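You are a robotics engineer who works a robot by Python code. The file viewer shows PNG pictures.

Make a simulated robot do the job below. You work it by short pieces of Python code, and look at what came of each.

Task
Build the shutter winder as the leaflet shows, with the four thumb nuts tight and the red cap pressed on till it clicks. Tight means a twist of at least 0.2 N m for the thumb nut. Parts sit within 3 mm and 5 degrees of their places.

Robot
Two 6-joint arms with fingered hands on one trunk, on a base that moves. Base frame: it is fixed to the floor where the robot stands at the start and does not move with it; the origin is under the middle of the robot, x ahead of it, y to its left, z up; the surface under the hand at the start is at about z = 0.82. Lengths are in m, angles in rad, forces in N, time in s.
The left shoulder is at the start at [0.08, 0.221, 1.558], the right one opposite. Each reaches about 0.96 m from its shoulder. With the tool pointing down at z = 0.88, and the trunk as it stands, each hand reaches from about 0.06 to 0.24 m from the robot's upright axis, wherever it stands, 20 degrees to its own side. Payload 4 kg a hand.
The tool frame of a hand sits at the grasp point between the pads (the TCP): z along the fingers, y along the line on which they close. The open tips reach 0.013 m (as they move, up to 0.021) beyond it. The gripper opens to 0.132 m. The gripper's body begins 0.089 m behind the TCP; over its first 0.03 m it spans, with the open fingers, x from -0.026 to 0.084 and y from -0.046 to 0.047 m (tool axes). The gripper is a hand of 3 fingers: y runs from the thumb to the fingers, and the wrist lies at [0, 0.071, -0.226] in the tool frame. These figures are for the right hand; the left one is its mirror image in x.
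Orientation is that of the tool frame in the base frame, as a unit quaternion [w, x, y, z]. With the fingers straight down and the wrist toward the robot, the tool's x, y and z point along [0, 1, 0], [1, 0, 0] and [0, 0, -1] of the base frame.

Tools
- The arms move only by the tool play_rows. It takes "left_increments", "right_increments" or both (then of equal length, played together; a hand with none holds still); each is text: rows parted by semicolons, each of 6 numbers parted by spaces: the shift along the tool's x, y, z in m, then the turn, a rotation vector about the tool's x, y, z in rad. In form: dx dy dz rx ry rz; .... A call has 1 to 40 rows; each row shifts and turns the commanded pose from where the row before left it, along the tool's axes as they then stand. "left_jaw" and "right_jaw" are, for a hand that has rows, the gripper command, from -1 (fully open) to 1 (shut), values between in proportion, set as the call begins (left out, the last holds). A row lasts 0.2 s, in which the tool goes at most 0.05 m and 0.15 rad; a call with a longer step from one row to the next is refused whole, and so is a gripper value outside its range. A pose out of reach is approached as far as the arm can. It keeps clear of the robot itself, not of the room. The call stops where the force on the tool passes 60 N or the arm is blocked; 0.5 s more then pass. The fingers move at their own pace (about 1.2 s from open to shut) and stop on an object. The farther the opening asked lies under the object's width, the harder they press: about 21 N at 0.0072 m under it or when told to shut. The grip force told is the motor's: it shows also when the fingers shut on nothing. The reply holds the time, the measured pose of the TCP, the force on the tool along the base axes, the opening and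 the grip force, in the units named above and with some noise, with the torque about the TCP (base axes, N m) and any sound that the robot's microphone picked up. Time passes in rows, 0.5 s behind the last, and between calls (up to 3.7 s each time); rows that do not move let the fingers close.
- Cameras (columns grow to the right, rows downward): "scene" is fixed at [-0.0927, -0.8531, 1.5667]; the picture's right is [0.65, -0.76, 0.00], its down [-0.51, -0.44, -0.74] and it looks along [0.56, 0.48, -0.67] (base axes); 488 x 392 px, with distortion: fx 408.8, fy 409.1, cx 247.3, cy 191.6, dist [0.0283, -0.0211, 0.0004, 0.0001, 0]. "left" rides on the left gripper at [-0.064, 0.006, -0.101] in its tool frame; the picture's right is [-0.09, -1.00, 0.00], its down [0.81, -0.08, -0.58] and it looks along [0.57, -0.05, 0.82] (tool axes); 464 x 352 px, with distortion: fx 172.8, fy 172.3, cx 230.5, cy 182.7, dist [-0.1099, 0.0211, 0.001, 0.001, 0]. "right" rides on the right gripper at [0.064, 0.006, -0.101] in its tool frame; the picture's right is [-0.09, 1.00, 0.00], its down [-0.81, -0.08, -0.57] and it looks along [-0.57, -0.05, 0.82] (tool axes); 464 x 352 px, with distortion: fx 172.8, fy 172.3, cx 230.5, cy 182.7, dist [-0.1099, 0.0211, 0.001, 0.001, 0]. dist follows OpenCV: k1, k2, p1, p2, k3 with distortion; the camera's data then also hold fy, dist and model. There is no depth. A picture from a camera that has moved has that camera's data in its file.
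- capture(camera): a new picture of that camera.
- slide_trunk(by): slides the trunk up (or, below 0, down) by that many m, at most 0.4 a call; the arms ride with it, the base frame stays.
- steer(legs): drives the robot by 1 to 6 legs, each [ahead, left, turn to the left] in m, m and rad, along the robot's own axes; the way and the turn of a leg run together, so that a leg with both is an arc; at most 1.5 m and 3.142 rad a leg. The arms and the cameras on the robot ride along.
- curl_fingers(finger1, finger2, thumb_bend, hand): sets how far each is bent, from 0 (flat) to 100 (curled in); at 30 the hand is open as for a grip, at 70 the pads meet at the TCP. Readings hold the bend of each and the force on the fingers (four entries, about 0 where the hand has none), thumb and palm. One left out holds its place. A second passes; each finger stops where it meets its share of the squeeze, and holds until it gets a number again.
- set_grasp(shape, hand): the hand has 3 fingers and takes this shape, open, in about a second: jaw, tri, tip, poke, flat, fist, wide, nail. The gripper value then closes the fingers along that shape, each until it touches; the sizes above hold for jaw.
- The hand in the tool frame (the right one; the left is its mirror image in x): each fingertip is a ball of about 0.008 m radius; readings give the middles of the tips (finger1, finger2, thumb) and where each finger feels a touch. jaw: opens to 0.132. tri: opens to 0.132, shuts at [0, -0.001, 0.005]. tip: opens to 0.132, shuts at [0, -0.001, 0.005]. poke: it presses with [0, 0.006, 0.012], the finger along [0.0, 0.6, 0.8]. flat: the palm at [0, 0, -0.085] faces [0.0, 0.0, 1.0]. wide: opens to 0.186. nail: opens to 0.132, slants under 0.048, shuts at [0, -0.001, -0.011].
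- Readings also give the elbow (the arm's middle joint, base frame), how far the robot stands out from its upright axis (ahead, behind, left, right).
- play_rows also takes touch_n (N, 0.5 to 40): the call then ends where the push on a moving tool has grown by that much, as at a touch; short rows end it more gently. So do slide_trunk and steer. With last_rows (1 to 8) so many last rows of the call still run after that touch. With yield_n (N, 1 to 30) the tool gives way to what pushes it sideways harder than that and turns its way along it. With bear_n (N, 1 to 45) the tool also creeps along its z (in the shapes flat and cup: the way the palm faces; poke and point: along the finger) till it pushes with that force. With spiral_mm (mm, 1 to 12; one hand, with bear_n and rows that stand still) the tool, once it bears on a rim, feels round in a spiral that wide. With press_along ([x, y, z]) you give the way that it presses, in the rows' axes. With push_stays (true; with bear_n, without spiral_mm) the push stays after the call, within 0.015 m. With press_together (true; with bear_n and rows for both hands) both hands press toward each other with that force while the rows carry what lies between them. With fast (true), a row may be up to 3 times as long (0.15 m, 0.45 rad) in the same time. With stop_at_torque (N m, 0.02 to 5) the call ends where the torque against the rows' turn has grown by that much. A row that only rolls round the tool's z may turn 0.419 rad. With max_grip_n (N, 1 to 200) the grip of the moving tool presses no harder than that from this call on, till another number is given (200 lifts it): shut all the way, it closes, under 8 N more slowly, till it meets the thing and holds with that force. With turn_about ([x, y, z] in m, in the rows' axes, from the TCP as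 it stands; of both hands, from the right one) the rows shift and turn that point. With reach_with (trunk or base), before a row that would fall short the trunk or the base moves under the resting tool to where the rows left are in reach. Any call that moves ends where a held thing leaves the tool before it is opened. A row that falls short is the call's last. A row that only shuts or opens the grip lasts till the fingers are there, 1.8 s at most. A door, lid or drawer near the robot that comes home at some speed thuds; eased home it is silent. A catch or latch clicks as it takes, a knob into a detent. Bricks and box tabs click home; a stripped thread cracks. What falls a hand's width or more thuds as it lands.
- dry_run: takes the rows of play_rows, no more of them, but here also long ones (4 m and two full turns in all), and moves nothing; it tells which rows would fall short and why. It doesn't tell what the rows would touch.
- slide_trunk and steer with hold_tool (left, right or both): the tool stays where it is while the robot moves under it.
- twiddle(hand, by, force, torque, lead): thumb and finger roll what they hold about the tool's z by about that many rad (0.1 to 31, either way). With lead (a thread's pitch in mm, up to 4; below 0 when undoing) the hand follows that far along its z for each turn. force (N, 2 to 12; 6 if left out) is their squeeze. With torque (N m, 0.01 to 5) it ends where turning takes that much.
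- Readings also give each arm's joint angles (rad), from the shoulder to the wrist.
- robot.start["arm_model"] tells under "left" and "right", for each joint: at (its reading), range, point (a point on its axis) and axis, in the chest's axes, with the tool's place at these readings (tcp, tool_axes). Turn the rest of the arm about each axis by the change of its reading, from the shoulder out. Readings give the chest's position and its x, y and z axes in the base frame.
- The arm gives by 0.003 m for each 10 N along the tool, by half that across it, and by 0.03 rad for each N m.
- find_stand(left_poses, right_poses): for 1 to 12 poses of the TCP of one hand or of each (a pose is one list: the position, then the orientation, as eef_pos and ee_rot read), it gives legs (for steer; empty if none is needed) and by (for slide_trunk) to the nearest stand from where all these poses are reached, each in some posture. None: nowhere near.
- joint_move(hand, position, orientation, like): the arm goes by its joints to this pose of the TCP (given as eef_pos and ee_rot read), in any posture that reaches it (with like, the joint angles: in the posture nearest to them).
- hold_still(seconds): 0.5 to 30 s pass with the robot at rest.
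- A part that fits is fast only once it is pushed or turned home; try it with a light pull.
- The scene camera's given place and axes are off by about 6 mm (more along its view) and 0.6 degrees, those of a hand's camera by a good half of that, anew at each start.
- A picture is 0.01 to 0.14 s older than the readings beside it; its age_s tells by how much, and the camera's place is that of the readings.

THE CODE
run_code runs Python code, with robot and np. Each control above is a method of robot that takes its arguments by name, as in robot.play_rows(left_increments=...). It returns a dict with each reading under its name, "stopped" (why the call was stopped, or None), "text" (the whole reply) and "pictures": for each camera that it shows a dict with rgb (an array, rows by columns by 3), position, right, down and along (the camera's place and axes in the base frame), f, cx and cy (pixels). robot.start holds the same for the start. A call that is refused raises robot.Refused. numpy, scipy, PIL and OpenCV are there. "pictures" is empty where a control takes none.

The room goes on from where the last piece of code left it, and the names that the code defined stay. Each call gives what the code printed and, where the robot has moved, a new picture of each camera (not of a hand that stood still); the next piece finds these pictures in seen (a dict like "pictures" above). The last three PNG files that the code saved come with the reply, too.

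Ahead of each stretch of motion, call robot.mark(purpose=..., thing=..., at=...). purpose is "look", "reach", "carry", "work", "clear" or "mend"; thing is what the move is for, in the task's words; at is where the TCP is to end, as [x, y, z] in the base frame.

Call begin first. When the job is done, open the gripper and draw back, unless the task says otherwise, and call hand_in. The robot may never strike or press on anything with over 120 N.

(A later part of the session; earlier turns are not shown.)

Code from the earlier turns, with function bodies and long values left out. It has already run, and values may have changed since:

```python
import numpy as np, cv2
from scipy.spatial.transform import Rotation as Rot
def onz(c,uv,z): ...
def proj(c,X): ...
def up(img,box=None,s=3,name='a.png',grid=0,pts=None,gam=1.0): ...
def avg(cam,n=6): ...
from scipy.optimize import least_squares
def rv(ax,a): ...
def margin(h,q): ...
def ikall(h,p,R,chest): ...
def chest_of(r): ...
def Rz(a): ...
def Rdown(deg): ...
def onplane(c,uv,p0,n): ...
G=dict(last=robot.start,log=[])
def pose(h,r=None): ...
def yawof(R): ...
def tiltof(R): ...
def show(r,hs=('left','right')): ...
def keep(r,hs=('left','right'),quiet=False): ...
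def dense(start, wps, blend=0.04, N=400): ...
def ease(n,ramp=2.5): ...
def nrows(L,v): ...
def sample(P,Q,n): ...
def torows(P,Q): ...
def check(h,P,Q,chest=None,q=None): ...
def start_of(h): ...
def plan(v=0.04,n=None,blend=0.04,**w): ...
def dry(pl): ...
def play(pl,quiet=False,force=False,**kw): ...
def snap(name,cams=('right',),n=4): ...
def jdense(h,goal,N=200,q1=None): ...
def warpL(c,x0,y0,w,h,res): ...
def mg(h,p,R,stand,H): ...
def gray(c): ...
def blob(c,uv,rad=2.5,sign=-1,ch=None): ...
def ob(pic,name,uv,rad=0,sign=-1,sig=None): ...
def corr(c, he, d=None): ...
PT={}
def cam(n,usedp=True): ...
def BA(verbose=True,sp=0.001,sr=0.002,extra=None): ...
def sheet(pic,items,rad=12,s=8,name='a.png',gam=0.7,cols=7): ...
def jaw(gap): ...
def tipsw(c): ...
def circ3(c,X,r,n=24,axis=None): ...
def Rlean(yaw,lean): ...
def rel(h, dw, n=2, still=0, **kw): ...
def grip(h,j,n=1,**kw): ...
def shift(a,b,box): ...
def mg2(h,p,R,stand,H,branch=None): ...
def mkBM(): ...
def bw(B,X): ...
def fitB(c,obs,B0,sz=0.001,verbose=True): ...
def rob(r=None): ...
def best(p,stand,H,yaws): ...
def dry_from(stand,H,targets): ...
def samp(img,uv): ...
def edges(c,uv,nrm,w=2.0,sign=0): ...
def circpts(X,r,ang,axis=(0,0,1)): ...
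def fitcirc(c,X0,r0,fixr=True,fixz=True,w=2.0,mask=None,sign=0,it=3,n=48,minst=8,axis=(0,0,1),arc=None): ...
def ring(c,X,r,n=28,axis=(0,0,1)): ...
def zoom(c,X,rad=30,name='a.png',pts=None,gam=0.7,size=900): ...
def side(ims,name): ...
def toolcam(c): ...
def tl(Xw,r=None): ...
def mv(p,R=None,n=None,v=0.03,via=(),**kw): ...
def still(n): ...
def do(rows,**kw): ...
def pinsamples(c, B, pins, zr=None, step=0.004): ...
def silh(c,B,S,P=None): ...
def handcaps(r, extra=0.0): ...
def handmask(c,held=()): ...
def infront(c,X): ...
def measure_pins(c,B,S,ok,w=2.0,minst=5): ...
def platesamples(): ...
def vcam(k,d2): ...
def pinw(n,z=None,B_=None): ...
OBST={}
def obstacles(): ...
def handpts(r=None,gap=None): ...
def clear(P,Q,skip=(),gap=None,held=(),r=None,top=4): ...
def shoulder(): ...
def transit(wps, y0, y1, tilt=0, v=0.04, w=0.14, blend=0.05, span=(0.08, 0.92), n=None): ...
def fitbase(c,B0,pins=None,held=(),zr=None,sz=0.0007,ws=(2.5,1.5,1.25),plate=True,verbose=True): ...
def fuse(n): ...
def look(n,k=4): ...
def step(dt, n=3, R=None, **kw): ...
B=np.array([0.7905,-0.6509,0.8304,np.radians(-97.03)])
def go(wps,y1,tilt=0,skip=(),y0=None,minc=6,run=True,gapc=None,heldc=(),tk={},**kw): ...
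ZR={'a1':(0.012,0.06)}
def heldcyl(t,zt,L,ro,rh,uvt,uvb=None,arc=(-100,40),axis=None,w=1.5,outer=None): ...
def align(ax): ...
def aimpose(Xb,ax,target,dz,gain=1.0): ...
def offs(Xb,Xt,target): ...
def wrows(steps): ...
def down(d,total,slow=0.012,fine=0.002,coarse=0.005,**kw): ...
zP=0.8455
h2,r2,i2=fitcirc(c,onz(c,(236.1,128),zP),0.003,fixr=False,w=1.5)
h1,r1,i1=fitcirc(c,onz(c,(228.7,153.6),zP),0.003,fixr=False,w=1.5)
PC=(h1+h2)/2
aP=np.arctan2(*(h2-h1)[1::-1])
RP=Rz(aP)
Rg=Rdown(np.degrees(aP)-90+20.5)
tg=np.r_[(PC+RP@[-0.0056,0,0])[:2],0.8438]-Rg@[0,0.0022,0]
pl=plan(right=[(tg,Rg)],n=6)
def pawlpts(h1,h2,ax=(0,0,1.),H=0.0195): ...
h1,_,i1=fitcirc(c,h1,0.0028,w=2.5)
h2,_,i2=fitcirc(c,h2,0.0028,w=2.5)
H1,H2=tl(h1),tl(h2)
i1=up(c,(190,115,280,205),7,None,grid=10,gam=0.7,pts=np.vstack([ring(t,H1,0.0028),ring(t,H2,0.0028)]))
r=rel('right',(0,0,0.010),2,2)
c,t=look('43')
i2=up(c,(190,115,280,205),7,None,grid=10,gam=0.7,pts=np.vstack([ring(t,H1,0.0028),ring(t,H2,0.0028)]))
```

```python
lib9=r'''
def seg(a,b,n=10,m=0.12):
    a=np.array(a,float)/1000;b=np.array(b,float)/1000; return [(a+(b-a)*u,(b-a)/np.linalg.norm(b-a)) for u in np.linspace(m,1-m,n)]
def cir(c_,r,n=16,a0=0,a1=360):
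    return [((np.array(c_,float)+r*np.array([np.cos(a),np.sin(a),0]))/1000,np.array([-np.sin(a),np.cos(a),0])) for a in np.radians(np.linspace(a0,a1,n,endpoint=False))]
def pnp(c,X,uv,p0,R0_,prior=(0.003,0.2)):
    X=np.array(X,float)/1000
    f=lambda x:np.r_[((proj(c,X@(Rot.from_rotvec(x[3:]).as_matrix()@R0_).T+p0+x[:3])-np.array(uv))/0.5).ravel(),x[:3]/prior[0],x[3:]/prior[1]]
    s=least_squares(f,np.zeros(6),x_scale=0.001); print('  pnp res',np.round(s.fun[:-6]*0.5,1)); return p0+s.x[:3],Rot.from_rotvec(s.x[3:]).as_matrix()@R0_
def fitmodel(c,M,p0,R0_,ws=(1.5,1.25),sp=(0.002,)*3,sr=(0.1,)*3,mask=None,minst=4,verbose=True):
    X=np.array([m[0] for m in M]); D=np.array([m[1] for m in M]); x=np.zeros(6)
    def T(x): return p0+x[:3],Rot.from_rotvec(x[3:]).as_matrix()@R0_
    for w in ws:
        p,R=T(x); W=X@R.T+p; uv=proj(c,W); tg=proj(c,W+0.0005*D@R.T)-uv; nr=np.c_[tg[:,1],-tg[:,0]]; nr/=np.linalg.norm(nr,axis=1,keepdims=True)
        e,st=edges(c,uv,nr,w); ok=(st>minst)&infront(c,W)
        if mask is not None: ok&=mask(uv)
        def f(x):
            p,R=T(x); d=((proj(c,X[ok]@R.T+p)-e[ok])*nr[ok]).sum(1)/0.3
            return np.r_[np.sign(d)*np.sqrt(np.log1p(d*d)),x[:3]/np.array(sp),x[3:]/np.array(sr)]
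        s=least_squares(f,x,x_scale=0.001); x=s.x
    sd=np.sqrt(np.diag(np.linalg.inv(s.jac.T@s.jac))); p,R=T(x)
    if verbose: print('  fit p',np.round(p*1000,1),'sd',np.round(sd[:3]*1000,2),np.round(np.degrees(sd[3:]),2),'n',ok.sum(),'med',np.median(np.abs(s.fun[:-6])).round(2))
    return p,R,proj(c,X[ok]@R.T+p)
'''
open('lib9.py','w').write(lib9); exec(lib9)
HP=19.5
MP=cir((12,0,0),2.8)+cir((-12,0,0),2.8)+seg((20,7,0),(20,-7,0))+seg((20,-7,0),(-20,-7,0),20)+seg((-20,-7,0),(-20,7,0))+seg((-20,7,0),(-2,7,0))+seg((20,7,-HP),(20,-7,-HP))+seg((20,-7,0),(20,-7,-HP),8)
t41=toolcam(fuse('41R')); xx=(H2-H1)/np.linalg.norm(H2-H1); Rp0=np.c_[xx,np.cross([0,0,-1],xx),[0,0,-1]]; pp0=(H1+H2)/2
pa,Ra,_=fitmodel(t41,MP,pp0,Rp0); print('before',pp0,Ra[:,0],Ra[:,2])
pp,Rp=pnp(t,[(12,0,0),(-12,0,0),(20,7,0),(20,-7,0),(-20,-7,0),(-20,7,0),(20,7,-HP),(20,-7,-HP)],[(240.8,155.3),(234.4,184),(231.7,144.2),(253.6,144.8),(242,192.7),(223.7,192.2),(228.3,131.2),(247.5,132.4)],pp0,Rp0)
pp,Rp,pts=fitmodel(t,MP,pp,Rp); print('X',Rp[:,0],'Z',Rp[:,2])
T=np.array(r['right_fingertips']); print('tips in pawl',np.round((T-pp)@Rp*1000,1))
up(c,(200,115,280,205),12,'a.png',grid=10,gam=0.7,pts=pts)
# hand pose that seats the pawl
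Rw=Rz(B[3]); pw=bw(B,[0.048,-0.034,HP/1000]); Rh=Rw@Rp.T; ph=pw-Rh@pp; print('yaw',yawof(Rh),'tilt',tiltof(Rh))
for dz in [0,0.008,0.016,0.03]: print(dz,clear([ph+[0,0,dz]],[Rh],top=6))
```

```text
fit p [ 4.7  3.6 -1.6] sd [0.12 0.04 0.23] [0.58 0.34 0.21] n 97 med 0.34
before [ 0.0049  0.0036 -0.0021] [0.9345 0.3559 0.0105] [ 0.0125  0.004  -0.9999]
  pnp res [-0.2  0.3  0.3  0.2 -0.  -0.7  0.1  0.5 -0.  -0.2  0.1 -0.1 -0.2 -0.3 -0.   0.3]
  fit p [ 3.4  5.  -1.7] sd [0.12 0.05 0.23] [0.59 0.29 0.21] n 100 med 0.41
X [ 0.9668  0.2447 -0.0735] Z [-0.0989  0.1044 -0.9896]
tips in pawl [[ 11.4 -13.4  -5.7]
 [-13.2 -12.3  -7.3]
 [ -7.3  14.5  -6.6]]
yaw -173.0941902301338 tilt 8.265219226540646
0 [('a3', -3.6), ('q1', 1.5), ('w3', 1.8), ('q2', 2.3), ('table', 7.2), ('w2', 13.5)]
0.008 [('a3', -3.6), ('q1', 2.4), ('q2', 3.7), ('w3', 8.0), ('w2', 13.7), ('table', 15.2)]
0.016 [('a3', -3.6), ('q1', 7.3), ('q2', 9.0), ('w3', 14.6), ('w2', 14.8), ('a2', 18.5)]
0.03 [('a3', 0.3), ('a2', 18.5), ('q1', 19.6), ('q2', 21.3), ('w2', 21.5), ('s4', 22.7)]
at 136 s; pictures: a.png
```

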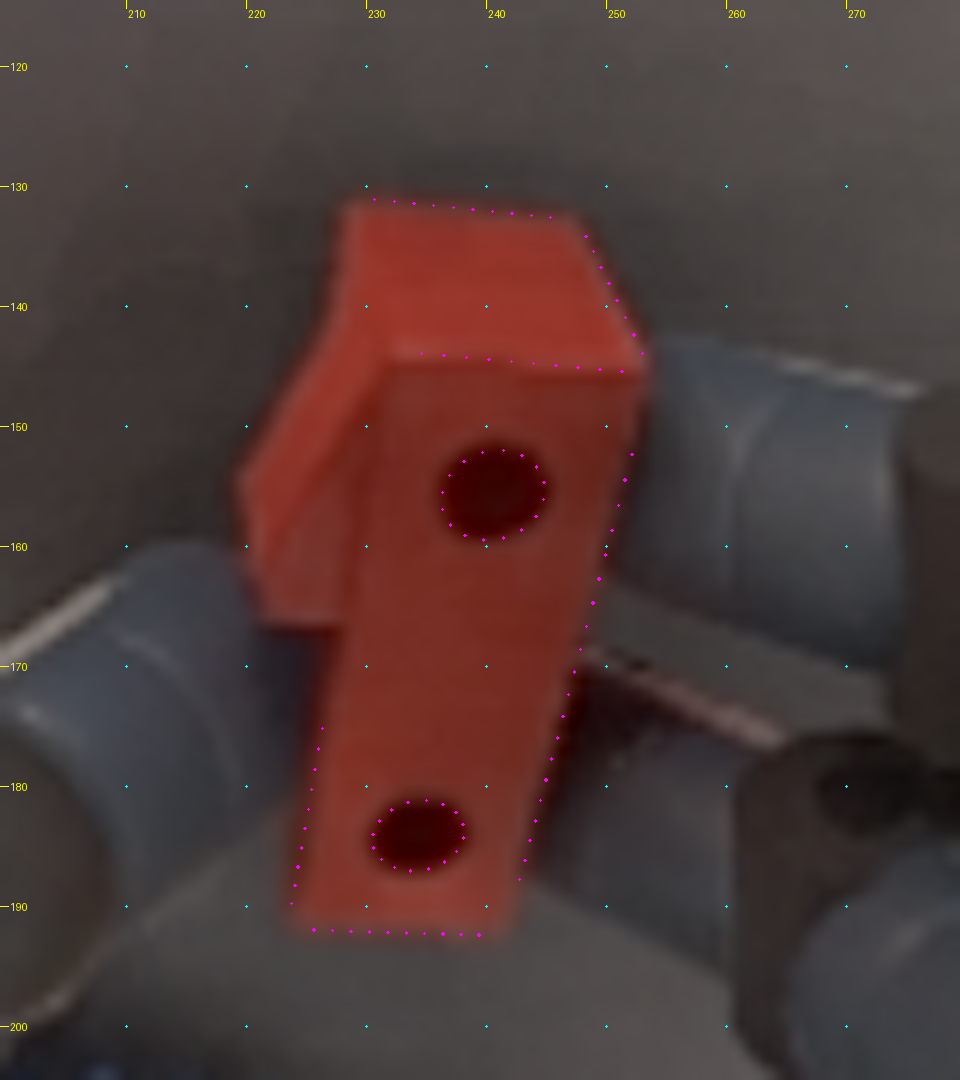

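```python
def handcaps(r,extra=0.0):
    T=np.array(r['right_fingertips']); nail=r['right_shape']=='nail'; out=[]
    for i,t in enumerate(T):
        sg=1 if i<2 else -1; x=[0.012,-0.012,0][i]; y=abs(t[1]) if t[1]*sg>0 else 0
        if nail and y<0.04: dip=(y+0.021,-0.014); pip=(0.050+0.3*y,-0.040)
        elif i<2: dip=(np.interp(y,[.006,.022,.074],[.023,.037,.068]),np.interp(y,[.006,.022,.074],[-.008,-.013,-.019])); pip=(np.interp(y,[.006,.022,.074],[.038,.047,.057]),np.interp(y,[.006,.022,.074],[-.038,-.044,-.050]))
        else: dip=(np.interp(y,[.008,.023,.075],[.022,.034,.072]),np.interp(y,[.008,.023,.075],[-.006,-.011,-.014])); pip=(np.interp(y,[.008,.023,.075],[.041,.050,.058]),np.interp(y,[.008,.023,.075],[-.036,-.042,-.049]))
        a=np.array([x,sg*y,t[2]]); b=np.array([x,sg*dip[0],dip[1]]); cc=np.array([x,sg*pip[0],pip[1]]); d=np.array([x,sg*0.028,-0.095])
        out+=[(a,b,0.0083+extra),(b,cc,0.0097+extra),(cc,d,0.0125+extra)]
    return out
print('now',clear([ph],[Rh],top=3))
def pawlgrip(Xth,skew,lean,tilt,hth):
    # hand pose in the pawl frame (origin top centre), and the tips' y at touch
    R=rv((1,0,0),-np.radians(tilt))@rv((0,1,0),-np.radians(lean))@Rdown(-90+skew)
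    th=np.array([Xth/1000,0.0135,hth/1000-HP/1000]); p=th-R@[0,-0.0125,0.0037]; ys=[]
    for x in (0.012,-0.012):
        a=p+R@[x,0,0.005]; ys.append((-0.0135-a[1])/R[1,1])
    T=np.array([[0.012,ys[0],0.005],[-0.012,ys[1],0.005],[0,-0.0125,0.0037]])
    return p,R,T
for a in [(-10,20,10,3,11),(-11,22,12,3,10.5),(-11,20,8,3,11.5),(-10,16,12,3,11.5),(-9,14,15,3,12),(-12,22,6,3,11.5)]:
    p_,R_,T=pawlgrip(*a); rr=dict(G['last'],right_fingertips=T)
    print(a,np.round((T@R_.T+p_+[0,0,HP/1000])*1000,1).tolist(),np.round(T[:,1]*1000,1)); print('   ',clear([pw+Rw@p_+[0,0,z] for z in (0,0.01,0.02)],[Rw@R_]*3,r=rr,skip=('q1','q2'),top=5))
```

```text
now [('a3', -3.0), ('q1', 1.7), ('w3', 1.9)]
(-10, 20, 10, 3, 11) [[12.5, -13.5, 15.1], [-12.7, -13.5, 10.6], [-10.0, 13.5, 11.0]] [ 20.8  11.8 -12.5]
    [('a2', 0.7), ('w2', 3.2), ('w3', 3.4), ('a3', 4.4), ('table', 5.7)]
(-11, 22, 12, 3, 10.5) [[12.7, -13.5, 15.6], [-12.7, -13.5, 10.2], [-11.0, 13.5, 10.5]] [ 21.7  11.7 -12.5]
    [('a2', -3.2), ('w2', 0.1), ('w3', 3.8), ('table', 5.3), ('a3', 6.1)]
(-11, 20, 8, 3, 11.5) [[11.6, -13.5, 14.8], [-13.8, -13.5, 11.2], [-11.0, 13.5, 11.5]] [ 20.7  11.8 -12.5]
    [('a2', 2.0), ('w2', 3.3), ('w3', 4.1), ('a3', 4.9), ('table', 6.3)]
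(-10, 16, 12, 3, 11.5) [[10.1, -13.5, 15.9], [-14.4, -13.5, 10.6], [-10.0, 13.5, 11.5]] [ 19.2  12.1 -12.5]
    [('a2', 0.7), ('w3', 3.5), ('a3', 3.8), ('w2', 4.0), ('table', 5.7)]
(-9, 14, 15, 3, 12) [[9.8, -13.5, 17.1], [-14.1, -13.5, 10.7], [-9.0, 13.5, 12.0]] [ 18.6  12.2 -12.5]
    [('a2', -0.3), ('a3', 2.9), ('w3', 3.2), ('w2', 4.3), ('table', 5.8)]
(-12, 22, 6, 3, 11.5) [[11.9, -13.5, 14.1], [-13.9, -13.5, 11.4], [-12.0, 13.5, 11.5]] [ 21.6  11.7 -12.5]
    [('a2', 1.7), ('w2', 2.5), ('w3', 4.8), ('a3', 6.0), ('table', 6.5)]
at 136 s; pictures: none, as the robot has not moved
```

```python
p_,R_,T=pawlgrip(-11.5,22,3,3,12); rr=dict(G['last'],right_fingertips=T); print(np.round(T[:,1]*1000,1),clear([pw+Rw@p_+[0,0,z] for z in (0,0.01,0.02)],[Rw@R_]*3,r=rr,skip=('q1','q2'),top=5))
robot.mark(purpose='mend',thing='red pawl',at=[0.567,-0.022,0.843])
r=rel('right',(0,0,-0.008),3,0,touch_n=2.5)
r=keep(robot.curl_fingers(hand='right',finger1=56,finger2=62,thumb_bend=62),('right',)); print(r['right_fingertips'])
c,t=look('44')
up(c,(200,115,280,205),10,'a.png',grid=10,gam=0.7)
```

```text
[ 21.5  11.7 -12.5] [('a2', 4.5), ('w2', 4.5), ('w3', 4.7), ('a3', 5.0), ('table', 7.1)]
t 137.9 stopped: None
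  right [ 0.5703 -0.0195  0.8459] yaw -32.5 z [-0.0018 -0.001  -1.    ] F [0.3, -0.8, 0.0] T [-0.05, 0.0, -0.01] gap 0.0174 grip 7.5 ff [2.1, 5.5, 0.1, 0.0, 6.8, 0.0]
  > right joints allow a turn about the tool's z of: [1.571, -0.524]
t 139.1 stopped: None
  right [ 0.5703 -0.0191  0.8456] yaw -32.5 z [-0.0018 -0.001  -1.    ] F [0.5, -0.5, -0.3] T [0.0, 0.01, 0.0] gap 0.0393 grip 0.0 ff [0.0, 0.0, 0.0, 0.0, 0.1, 0.0]
[[0.0123, 0.0315, 0.0053], [-0.0126, 0.022, 0.0048], [-0.0007, -0.0213, 0.0043]]
at 139 s; pictures: scene, right, a.png
```

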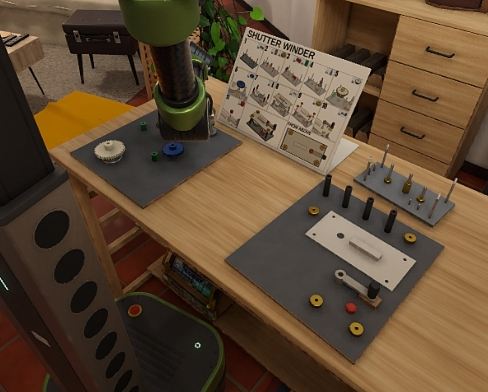

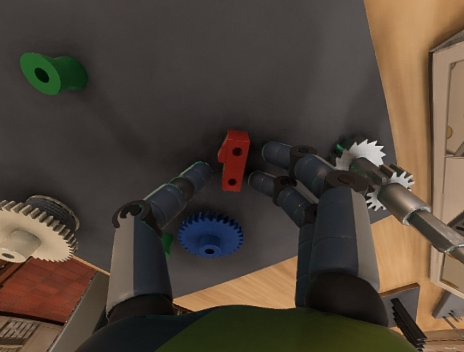

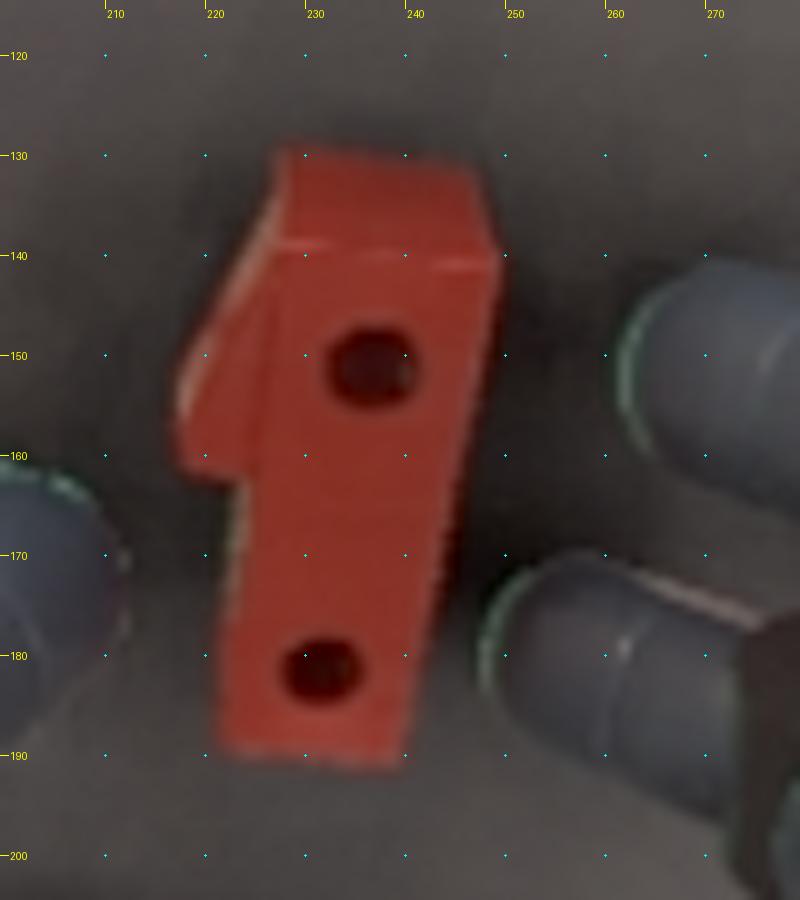

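```python
def pawlonmat(c,uv1,uv2):
    h1=fitcirc(c,onz(c,uv1,zP),0.0028,w=2)[0]; h2=fitcirc(c,onz(c,uv2,zP),0.0028,w=2)[0]
    return (h1+h2)/2,Rz(np.arctan2(*(h2-h1)[1::-1])),h1,h2
PC,RP,h1,h2=pawlonmat(c,(231.7,181.6),(236.8,151.2))
p_,R_,T=pawlgrip(-11.7,23,3,3,12)
tg=PC+RP@p_; Rg=RP@R_; print(tg,yawof(Rg),np.round(T[:,1]*1000,1))
r=mv(tg,Rg,n=4,touch_n=3)
c,t=look('45'); PC,RP,h1,h2=pawlonmat(c,proj(c,h1),proj(c,h2))
def tipsatcontact(PC,RP):
    p,R=pose('right'); Rr=RP.T@R; pr=RP.T@(p-PC); out=[]
    for x,z,Y in [(0.012,0.005,-0.0135),(-0.012,0.005,-0.0135),(0,0.0037,0.0135)]:
        a=pr+Rr@[x,0,z]; y=(Y-a[1])/Rr[1,1]; out.append(y); print('  y',round(y*1000,1),'at',np.round((a+Rr[:,1]*y+[0,0,HP/1000])*1000,1))
    print('  skew',round(yawof(Rr)+90,1)); return out
ys=tipsatcontact(PC,RP)
up(c,(190,115,290,205),9,'a.png',grid=10,gam=0.7)
```

```text
[ 0.5694 -0.0197  0.8425] -22.058209724355034 [ 22.   11.7 -12.5]
  check right rows 4 minmargin 0.22 endmargin 0.22 maxerr 0.0000 maxdq 0.06 q [-0.58  0.35  0.    1.22  0.6  -1.79  1.22]
t 140.7 stopped: stopped in row 4 (right hand): the force on the tool changed by as much as was asked; the commanded pose now lies on the row's line, as far along as the tool got
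  right [ 0.5706 -0.0187  0.8442] yaw -23.1 z [ 0.0666  0.008  -0.9978] F [0.3, 0.5, 3.3] T [0.02, 0.06, -0.01] gap 0.0393 grip 1.7 ff [0.0, 0.0, 0.0, 0.1, 3.3, 0.0]
  > right joints allow a turn about the tool's z of: [1.571, -0.524]
  > stopped in row 4 (right hand): the force on the tool changed by as much as was asked; the commanded pose now lies on the row's line, as far along as the tool got
  err right [1.2025 1.0322 1.6527] mm [ 0.5406  0.4298 -1.0187] deg
  y 21.9 at [ 13.5 -13.5  15.5]
  y 12.0 at [-12.4 -13.5  14.1]
  y -12.2 at [-10.5  13.5  14.4]
  skew 22.4
at 141 s; pictures: scene, right, a.png
```

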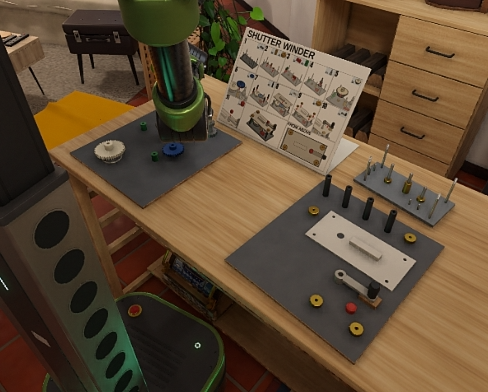

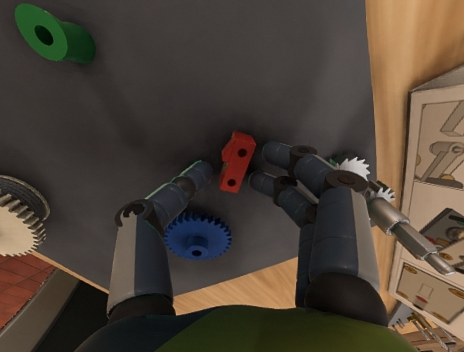

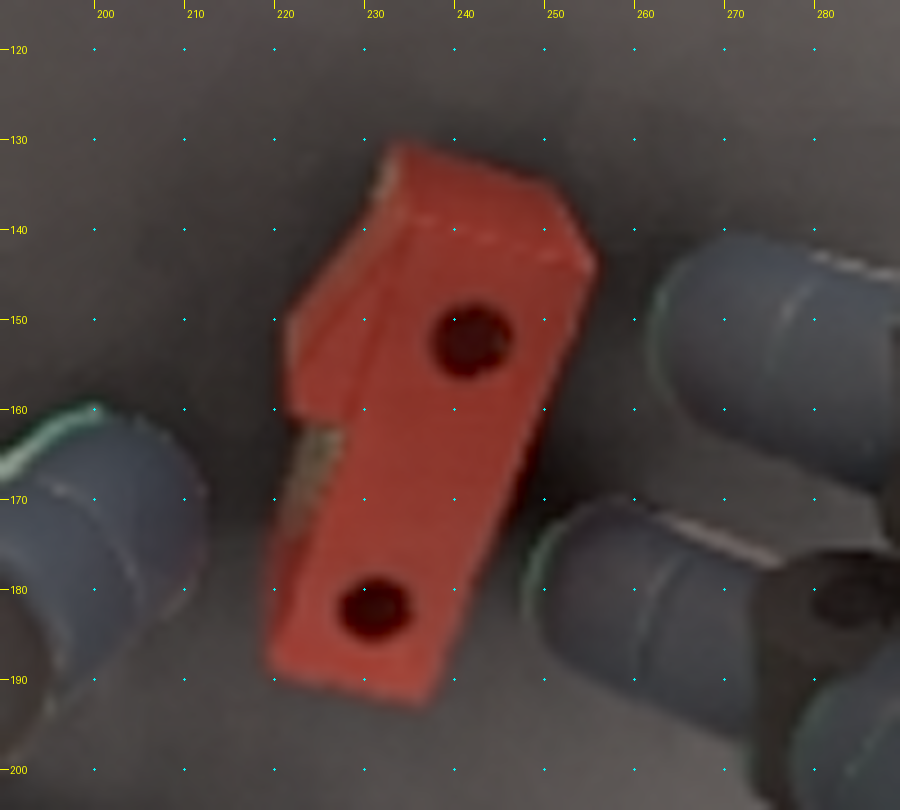

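```python
for r_ in G['log']:
    if r_.get('right_touch') and r_['t']>49:
        p,R=pose('right',r_); print(r_['t'],r_['right_shape'],r_['right_finger forces'],r_['right_touch'],'z',[round(float((p+R@np.array(x))[2]),4) for x in r_['right_touch'] if x is not None and len(x)==3])
print(r['right_fingertips'])
```

```text
49.9 nail [0.1, 0.1, 0.0, 0.1, 0.9, 0.0] [None, None, [0.0028, -0.024, -0.001]] z [0.8272]
50.9 nail [0.0, 0.1, 0.1, 0.0, 2.1, 0.1] [None, None, [0.0025, -0.0232, -0.002]] z [0.8287]
53.2 nail [3.0, 3.1, 0.0, 0.0, 6.0, 0.0] [[0.0058, 0.0062, -0.0074], [-0.0073, 0.006, -0.007], [0.0015, -0.0098, -0.0107]] z [0.8338, 0.8335, 0.8371]
54.3 nail [2.3, 2.8, 0.1, 0.0, 4.1, 0.0] [[0.0056, 0.0081, -0.0078], [-0.0063, 0.0057, -0.0072], [0.0013, -0.0092, -0.0115]] z [0.8563, 0.8558, 0.86]
62.3 nail [2.0, 2.8, 0.0, 0.0, 3.9, 0.0] [[0.0069, 0.0081, -0.0086], [-0.0069, 0.0062, -0.0068], [0.0012, -0.0083, -0.012]] z [0.9181, 0.9163, 0.9215]
63.6 nail [2.0, 2.8, 0.0, 0.1, 3.9, 0.0] [[0.0066, 0.0087, -0.0082], [-0.0082, 0.006, -0.007], [0.0007, -0.0096, -0.0128]] z [0.9035, 0.9023, 0.9081]
65.5 nail [1.4, 2.3, 0.1, 0.0, 2.7, 0.0] [[0.0069, 0.0071, -0.0063], [-0.0068, 0.0062, -0.0055], [0.0006, -0.0086, -0.0101]] z [0.8878, 0.887, 0.8916]
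68.4 nail [2.6, 3.3, 0.0, 0.0, 2.2, 0.0] [[0.0071, 0.0065, -0.006], [-0.0066, 0.0071, -0.0048], [0.0005, -0.0078, -0.0095]] z [0.8393, 0.8381, 0.8428]
78.0 nail [0.1, 0.0, 0.1, 0.1, 1.0, 0.1] [None, None, [-0.0019, -0.0229, -0.0003]] z [0.8258]
80.0 nail [3.9, 3.2, 0.1, 0.0, 6.1, 0.1] [[0.007, 0.0083, -0.006], [-0.0076, 0.0078, -0.0067], [-0.0008, -0.0063, -0.0115]] z [0.8312, 0.8319, 0.8367]
81.1 nail [3.6, 3.0, 0.0, 0.0, 5.3, 0.0] [[0.007, 0.0078, -0.0072], [-0.007, 0.0083, -0.0071], [-0.0021, -0.0068, -0.012]] z [0.8552, 0.8551, 0.86]
86.5 nail [3.8, 2.6, 0.0, 0.0, 5.3, 0.1] [[0.007, 0.008, -0.0064], [-0.0064, 0.0081, -0.006], [-0.0001, -0.0082, -0.0105]] z [0.8913, 0.8909, 0.8954]
88.8 nail [3.7, 3.7, 0.0, 0.0, 4.7, 0.0] [[0.0065, 0.0077, -0.0052], [-0.0066, 0.0082, -0.0055], [0.0001, -0.0071, -0.0114]] z [0.8568, 0.8571, 0.863]
101.4 jaw [4.2, 4.4, 0.0, 0.1, 7.1, 0.0] [[0.0052, 0.0089, 0.005], [-0.0075, 0.0083, 0.0048], [0.001, -0.006, 0.0036]] z [0.8492, 0.8494, 0.8506]
102.6 jaw [4.4, 4.3, 0.1, 0.1, 7.0, 0.0] [[0.0065, 0.0084, 0.0046], [-0.0072, 0.0094, 0.0057], [0.0014, -0.0057, 0.004]] z [0.8788, 0.8777, 0.8794]
110.0 jaw [11.2, 11.7, 0.0, 0.1, 20.8, 0.1] [[0.0079, 0.0082, 0.0053], [-0.0067, 0.0065, 0.0049], [-0.0005, -0.0049, 0.0029]] z [0.8427, 0.8431, 0.8451]
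111.4 jaw [11.2, 11.5, 0.0, 0.0, 20.6, 0.0] [[0.0084, 0.0071, 0.0049], [-0.0083, 0.0049, 0.0057], [0.0003, -0.0048, 0.0038]] z [0.8532, 0.8524, 0.8543]
118.2 jaw [11.6, 10.9, 0.0, 0.0, 19.0, 0.0] [[0.0085, 0.0076, 0.0042], [-0.0081, 0.0049, 0.0048], [-0.0001, -0.0064, 0.0037]] z [0.9204, 0.9193, 0.9192]
119.5 jaw [11.7, 11.0, 0.0, 0.0, 19.0, 0.0] [[0.008, 0.0069, 0.0044], [-0.0078, 0.0051, 0.0048], [0.0002, -0.0067, 0.0045]] z [0.9164, 0.9159, 0.9153]
123.5 jaw [12.4, 12.7, 0.0, 0.0, 18.8, 0.0] [[0.0077, 0.007, 0.0036], [-0.0079, 0.0045, 0.0053], [0.0, -0.0063, 0.0035]] z [0.8521, 0.8503, 0.8512]
135.5 fingers [2.0, 8.5, 0.1, 0.0, 6.9, 0.1] [[0.013, 0.0131, 0.0041], [-0.0097, 0.009, 0.0106], [-0.0015, -0.0045, 0.0047]] z [0.8402, 0.8338, 0.8396]
136.5 fingers [2.1, 4.7, 0.0, 0.1, 6.7, 0.1] [[0.0123, 0.0136, 0.0037], [-0.0104, 0.0077, 0.007], [-0.0025, -0.0038, 0.0034]] z [0.8498, 0.8465, 0.8501]
137.9 fingers [2.1, 5.5, 0.1, 0.0, 6.8, 0.0] [[0.0123, 0.0135, 0.0035], [-0.0106, 0.008, 0.0088], [-0.002, -0.0044, 0.0042]] z [0.8424, 0.8371, 0.8417]
140.7 fingers [0.0, 0.0, 0.0, 0.1, 3.3, 0.0] [None, None, [-0.0043, -0.0237, 0.0145]] z [0.8282]
[[0.0123, 0.0315, 0.0053], [-0.0126, 0.022, 0.0048], [-0.0004, -0.0223, 0.0045]]
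at 141 s; pictures: none, as the robot has not moved
```

```python
r=rel('right',RP@[-0.0012,0,0.0012],1,0)
r=keep(robot.curl_fingers(hand='right',finger1=61.3,finger2=70.3,thumb_bend=69.0),('right',)); print(r['right_fingertips'],r['right_bend'],r.get('right_touch'))
robot.mark(purpose='carry',thing='red pawl',at=[float(v) for v in bw(B,[0.042,-0.032,0.018])])
r=rel('right',(0,0,0.010),2,1); print(r['right_fingertips'],r['right_bend'],r.get('right_touch'))
c,t=look('46')
b1=blob(c,(232.5,182),5); b2=blob(c,(242,153),5.5); print(b1,b2)
H1=onz(t,b1,-0.0005);H2=onz(t,b2,-0.0005); xx=(H2-H1)/np.linalg.norm(H2-H1); Rp0=np.c_[xx,np.cross([0,0,-1],xx),[0,0,-1]]; pp0=(H1+H2)/2
HP=18.7; MP=cir((12,0,0),2.8)+cir((-12,0,0),2.8)+seg((20,7,0),(20,-7,0))+seg((20,-7,0),(-20,-7,0),20)+seg((-20,-7,0),(-20,7,0))+seg((-20,7,0),(-2,7,0))+seg((20,7,-HP),(20,-7,-HP))+seg((20,-7,0),(20,-7,-HP),8)
pp,Rp,pts=fitmodel(t,MP,pp0,Rp0,ws=(2.5,2,1.25)); print('X',Rp[:,0],'Z',Rp[:,2])
T=np.array(r['right_fingertips']); print('tips in pawl',np.round((T-pp)@Rp*1000,1))
up(c,(200,115,280,205),12,'a.png',grid=10,gam=0.7,pts=pts)
Rh=Rw@Rp.T; ph=pw-Rh@pp; print('yaw',yawof(Rh),'tilt',tiltof(Rh))
for dz in [0,0.016]: print(dz,clear([ph+[0,0,dz]],[Rh],top=5,skip=('q1','q2')))
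```

```text
t 141.6 stopped: None
  right [ 0.5687 -0.0209  0.8456] yaw -23.4 z [ 0.066   0.0051 -0.9978] F [-0.6, -0.1, 0.7] T [0.01, -0.02, 0.0] gap 0.0397 grip 0.0 ff [0.0, 0.0, 0.0, 0.0, 0.0, 0.1]
  > right joints allow a turn about the tool's z of: [1.571, -0.524]
t 143.0 stopped: None
  right [ 0.5698 -0.0194  0.845 ] yaw -23.4 z [ 0.066   0.0051 -0.9978] F [-0.4, 0.0, 1.2] T [-0.01, -0.02, -0.02] gap 0.0217 grip 11.1 ff [0.9, 10.4, 0.0, 0.0, 11.3, 0.1]
[[0.0118, 0.0246, 0.0059], [-0.0116, 0.0109, 0.0073], [-0.0002, -0.0115, 0.0042]] [60.0, 67.0, 69.0] [[0.0143, 0.0174, 0.0053], [-0.0093, 0.0066, 0.0078], [-0.0028, -0.0055, 0.0051]]
t 143.8 stopped: None
  right [ 0.569  -0.0202  0.8549] yaw -23.4 z [ 0.0677  0.0062 -0.9977] F [-0.6, -0.5, 0.6] T [-0.05, -0.03, 0.01] gap 0.0217 grip 10.8 ff [1.0, 10.0, 0.0, 0.0, 11.0, 0.0]
  > right joints allow a turn about the tool's z of: [1.571, -0.349]
[[0.0118, 0.0246, 0.0059], [-0.0118, 0.0118, 0.0075], [0.0001, -0.0109, 0.0036]] [60.0, 67.0, 69.0] [[0.0139, 0.0182, 0.0048], [-0.0096, 0.0074, 0.0069], [-0.003, -0.0047, 0.0045]]
[234.7376 179.9823] [246.364  150.2056]
  fit p [5.8 7.3 0.4] sd [0.12 0.05 0.24] [0.72 0.43 0.27] n 98 med 0.53
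X [0.9196 0.3914 0.0344] Z [-0.0293  0.1555 -0.9874]
tips in pawl [[ 12.5 -14.2  -3. ]
 [-14.2 -12.1  -5.8]
 [-12.2  13.8  -5.9]]
yaw -163.82371114140855 tilt 9.103240497064958
0 [('w2', 3.8), ('w3', 5.3), ('a3', 5.4), ('a2', 6.7), ('table', 8.7)]
0.016 [('a3', 5.4), ('a2', 6.8), ('w2', 8.5), ('w3', 16.8), ('s4', 19.4)]
at 144 s; pictures: scene, right, a.png
```

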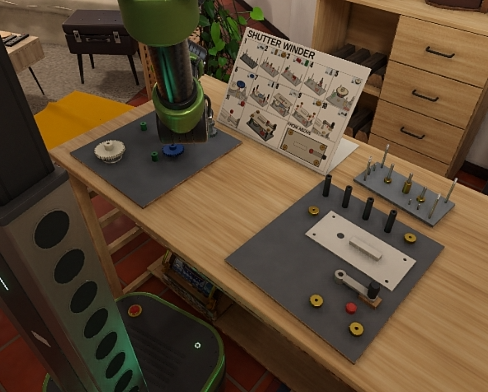

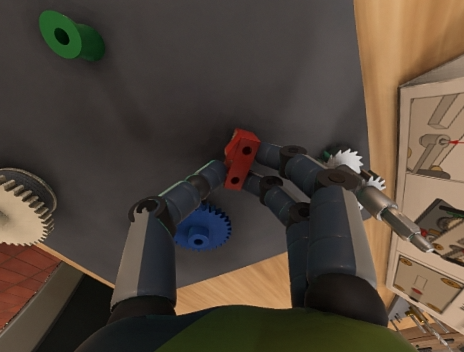

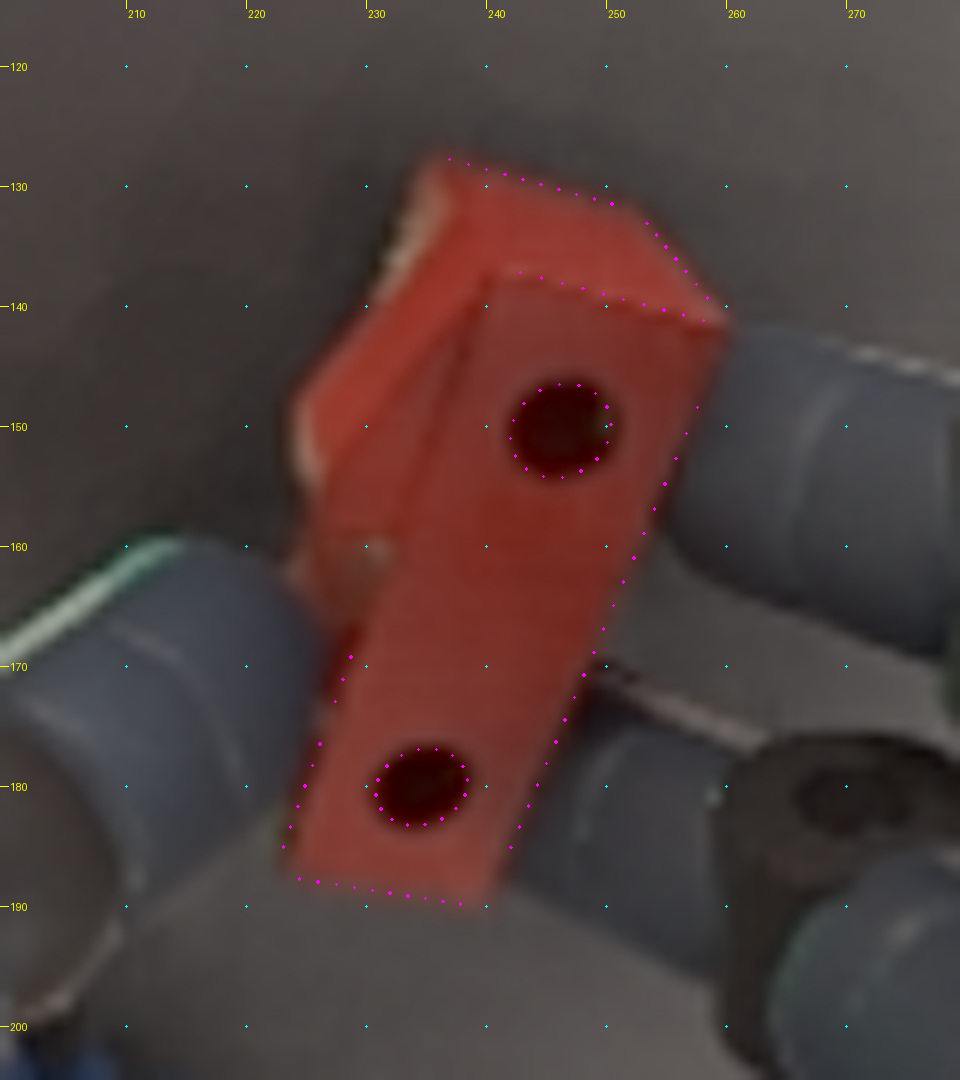

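```python
pw=bw(B,[0.048,-0.034,HP/1000]); Rh=Rw@Rp.T; ph=pw-Rh@pp; yh=yawof(Rh); E=Rdown(yh).T@Rh
p,_=pose('right'); hov=ph+[0,0,0.046]
r=go([(np.r_[p[:2]+[-0.005,0],0.925],0.03),((0.55,-0.10,0.965),0.04),((0.62,-0.47,0.975),0.1),(np.r_[hov[:2],0.965],0.03),hov],yh,heldc=[(pp+Rp@[0.012,0,-0.01],0.012),(pp+Rp@[-0.012,0,-0.01],0.012)],tk=dict(span=(0.0,0.87),v=0.04,E=E))
if not r['stopped']:
    c,t=look('47'); held=[(pp+Rp@[0.016,0,0],pp+Rp@[-0.016,0,0],0.014),(pp+Rp@[0.016,0,-0.018],pp+Rp@[-0.016,0,-0.018],0.014)]
    Bf,pts=fitbase(c,B,held=held,zr=ZR); pp,Rp,p2=fitmodel(t,MP,pp,Rp)
    def pawlerr(Bf):
        p,R=pose('right'); Rb=Rz(Bf[3])
        for n,x in (('q1',-0.012),('q2',0.012)): print('  ',n,'pin top - hole bottom (X,Y,z)',np.round(Rb.T@(pinw(n,B_=Bf)-(p+R@(pp+Rp@[x,0,-HP/1000])))*1000,1))
        print('   rot',np.round(np.degrees(Rot.from_matrix(Rb.T@R@Rp).as_rotvec()),1))
    pawlerr(Bf)
    up(c,(140,60,340,240),6,'a.png',grid=10,gam=0.7,pts=np.vstack([pts,p2]))
```

```text
clear [('table', 6.2), ('a2', 12.9), ('a3', 14.9), ('s4', 20.5), ('blue', 22.1)]
  check right rows 25 minmargin 0.08 endmargin 0.69 maxerr 0.0000 maxdq 0.16 q [ 0.77  0.5   0.    1.14  0.43 -1.31  2.25]
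t 149.9 stopped: None
  right [ 0.755  -0.6887  0.8953] yaw -164.0 z [-0.1627 -0.0171 -0.9865] F [0.0, -0.4, -0.2] T [-0.02, 0.02, -0.02] gap 0.0215 grip 11.1 ff [0.9, 10.0, 0.0, 0.0, 10.8, 0.0]
  > right joints allow a turn about the tool's z of: [0.524, -1.396]
  err right [-1.2458 -1.9005  0.807 ] mm [-0.1413  0.2979 -0.183 ] deg
  base [ 0.79   -0.6512  0.8304] -96.97 d [-0.5 -0.3  0. ] sd [0.05 0.03 0.7 ] n 146 med 0.56
  fit p [5.6 7.6 1.4] sd [0.12 0.05 0.25] [0.7  0.42 0.25] n 99 med 0.44
   q1 pin top - hole bottom (X,Y,z) [ -0.4   0.7 -29.9]
   q2 pin top - hole bottom (X,Y,z) [ -0.4   0.9 -29.6]
   rot [ 1.1  0.6 -0.5]
at 150 s; pictures: scene, right, a.png
```

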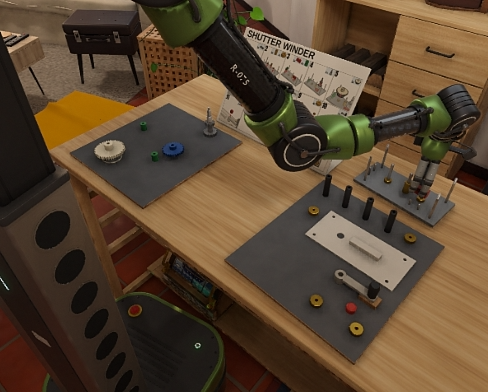

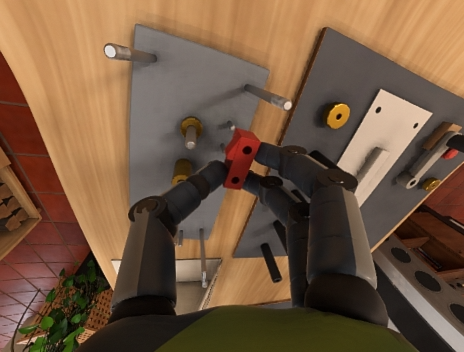

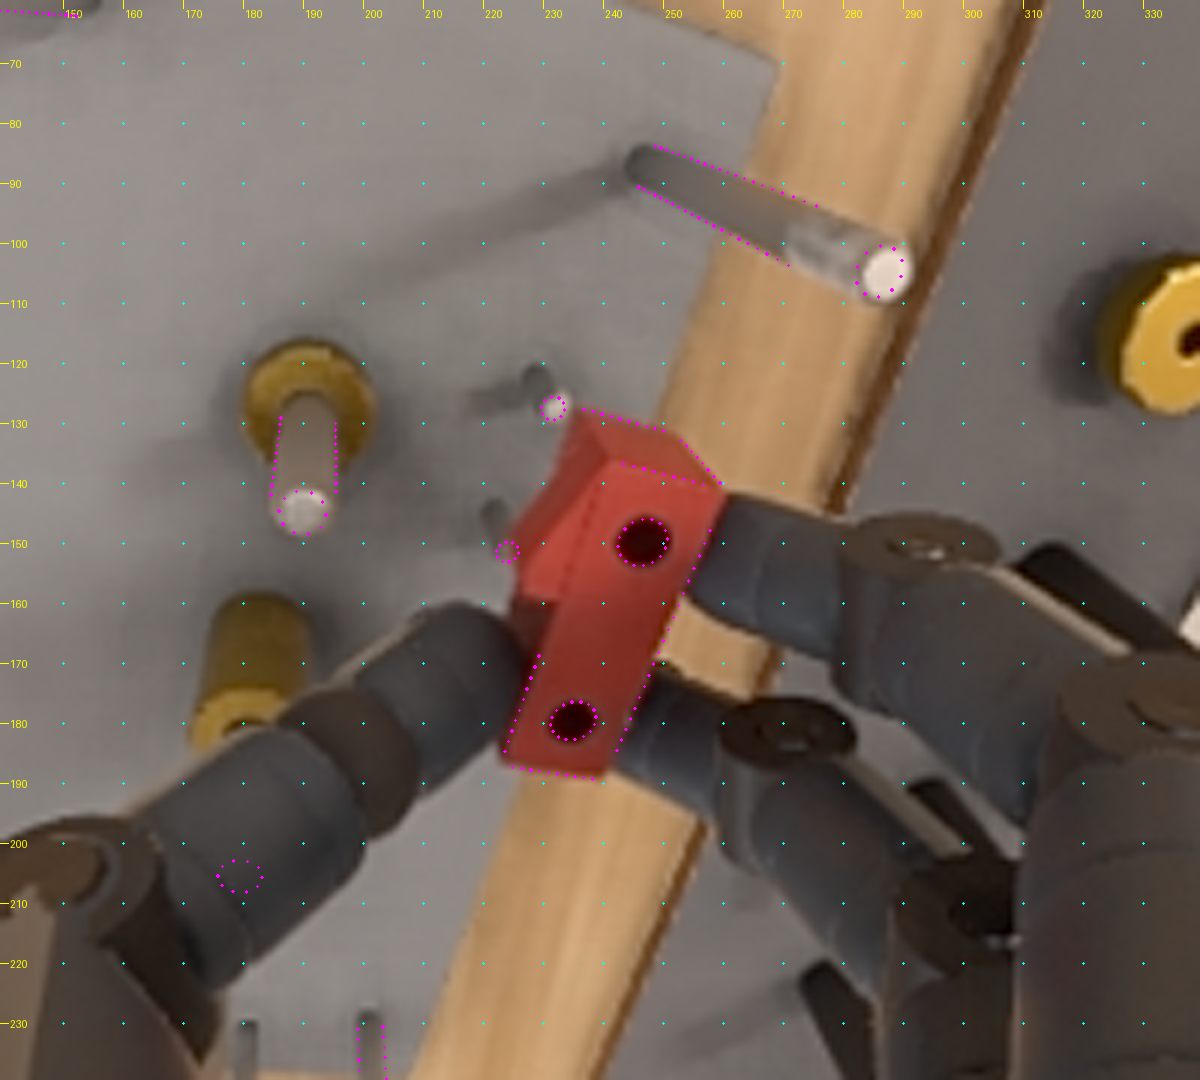

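```python
def pawlpose(Bf,dz):
    Rh=Rz(Bf[3])@Rp.T; return bw(Bf,[0.048,-0.034,HP/1000+dz])-Rh@pp,Rh
r=mv(*pawlpose(Bf,0.019),n=6,touch_n=3)
c,t=look('48'); Bf,pts=fitbase(c,B,held=held,zr=ZR); pp,Rp,p2=fitmodel(t,MP,pp,Rp); pawlerr(Bf)
up(c,(140,60,340,240),6,'a.png',grid=10,gam=0.7,pts=np.vstack([pts,p2]))
```

```text
check right rows 6 minmargin 0.69 endmargin 0.75 maxerr 0.0000 maxdq 0.04 q [ 0.76  0.52  0.    1.05  0.42 -1.25  2.23]
t 151.7 stopped: None
  right [ 0.7567 -0.6866  0.8701] yaw -163.5 z [-0.1792 -0.0302 -0.9834] F [0.0, 0.6, 0.0] T [0.03, -0.01, -0.01] gap 0.0215 grip 11.1 ff [1.0, 10.0, 0.0, 0.0, 10.8, 0.0]
  > right joints allow a turn about the tool's z of: [0.524, -1.047]
  err right [0.4061 0.6265 1.8936] mm [-0.2231 -0.1549  0.0533] deg
  base [ 0.7899 -0.6505  0.8304] -96.93 d [-0.6  0.4  0. ] sd [0.04 0.02 0.7 ] n 141 med 0.46
  fit p [5.5 7.6 1.5] sd [0.12 0.05 0.25] [0.74 0.42 0.26] n 98 med 0.46
   q1 pin top - hole bottom (X,Y,z) [-0.1 -0.9 -4.2]
   q2 pin top - hole bottom (X,Y,z) [-0.1 -0.9 -4.2]
   rot [ 0.5 -0.  -0.1]
at 152 s; pictures: scene, right, a.png
```

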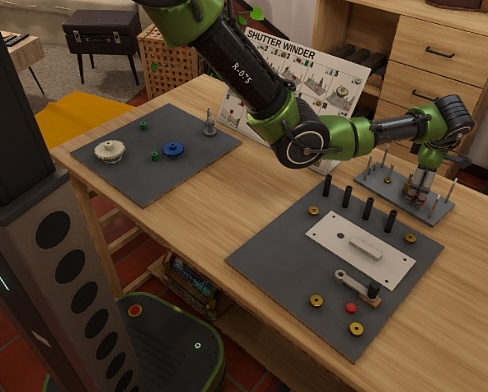

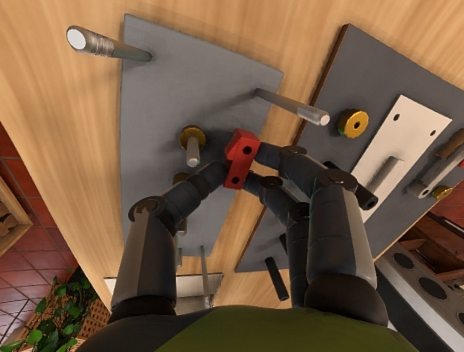

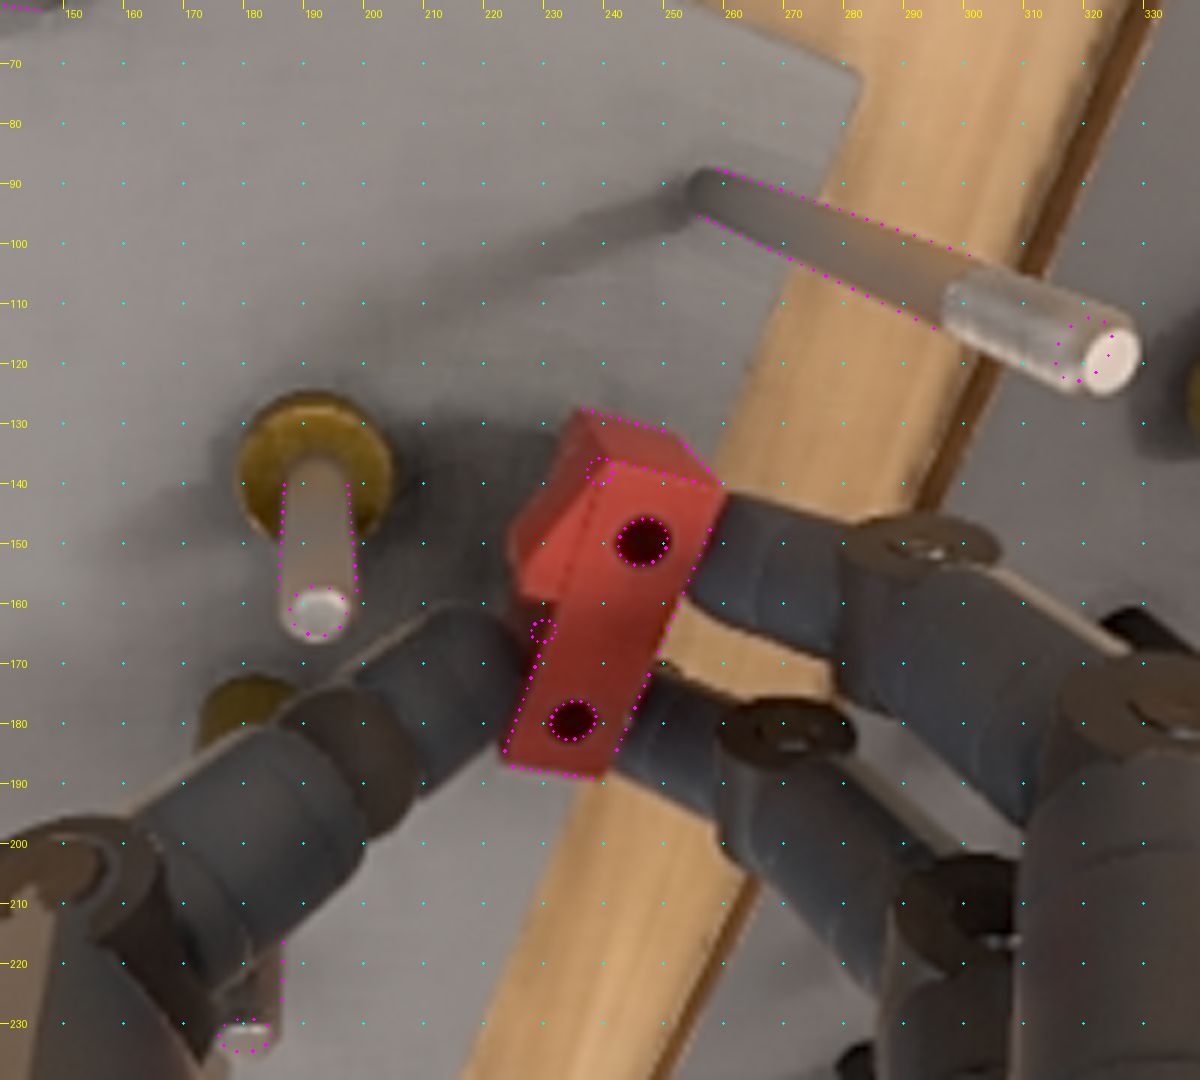

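```python
d=Rz(Bf[3])@[0.0,-0.0008,0]
r=down(d,0.0042+0.0145,slow=0.010,coarse=0.003,touch_n=3.5)
c,t=look('49'); Bf,pts=fitbase(c,B,held=held,zr=ZR); pp,Rp,p2=fitmodel(t,MP,pp,Rp,ws=(2.5,1.5,1.25)); pawlerr(Bf); print(r.get('right_touch'))
up(c,(160,90,320,230),7,'a.png',grid=10,gam=0.6,pts=np.vstack([pts,p2]))
```

```text
t 154.0 stopped: None
  right [ 0.7559 -0.6862  0.8496] yaw -163.5 z [-0.178  -0.0286 -0.9836] F [0.4, -0.5, -0.6] T [0.01, 0.0, -0.02] gap 0.0215 grip 10.8 ff [0.9, 9.8, 0.0, 0.0, 11.1, 0.0]
  > right joints allow a turn about the tool's z of: [0.524, -0.873]
  went down mm 19.9 of 18.7
  base [ 0.7899 -0.6513  0.8304] -96.95 d [-0.6 -0.4  0. ] sd [0.04 0.02 0.7 ] n 124 med 0.43
  fit p [5.5 7.7 1.5] sd [0.12 0.05 0.26] [0.72 0.43 0.26] n 95 med 0.45
   q1 pin top - hole bottom (X,Y,z) [ 0.5  0.4 14.9]
   q2 pin top - hole bottom (X,Y,z) [ 0.5  0.6 14.9]
   rot [ 0.8 -0.1 -0.3]
[[0.0133, 0.0179, 0.0048], [-0.0086, 0.007, 0.0074], [-0.0021, -0.0045, 0.0048]]
at 154 s; pictures: scene, right, a.png
```

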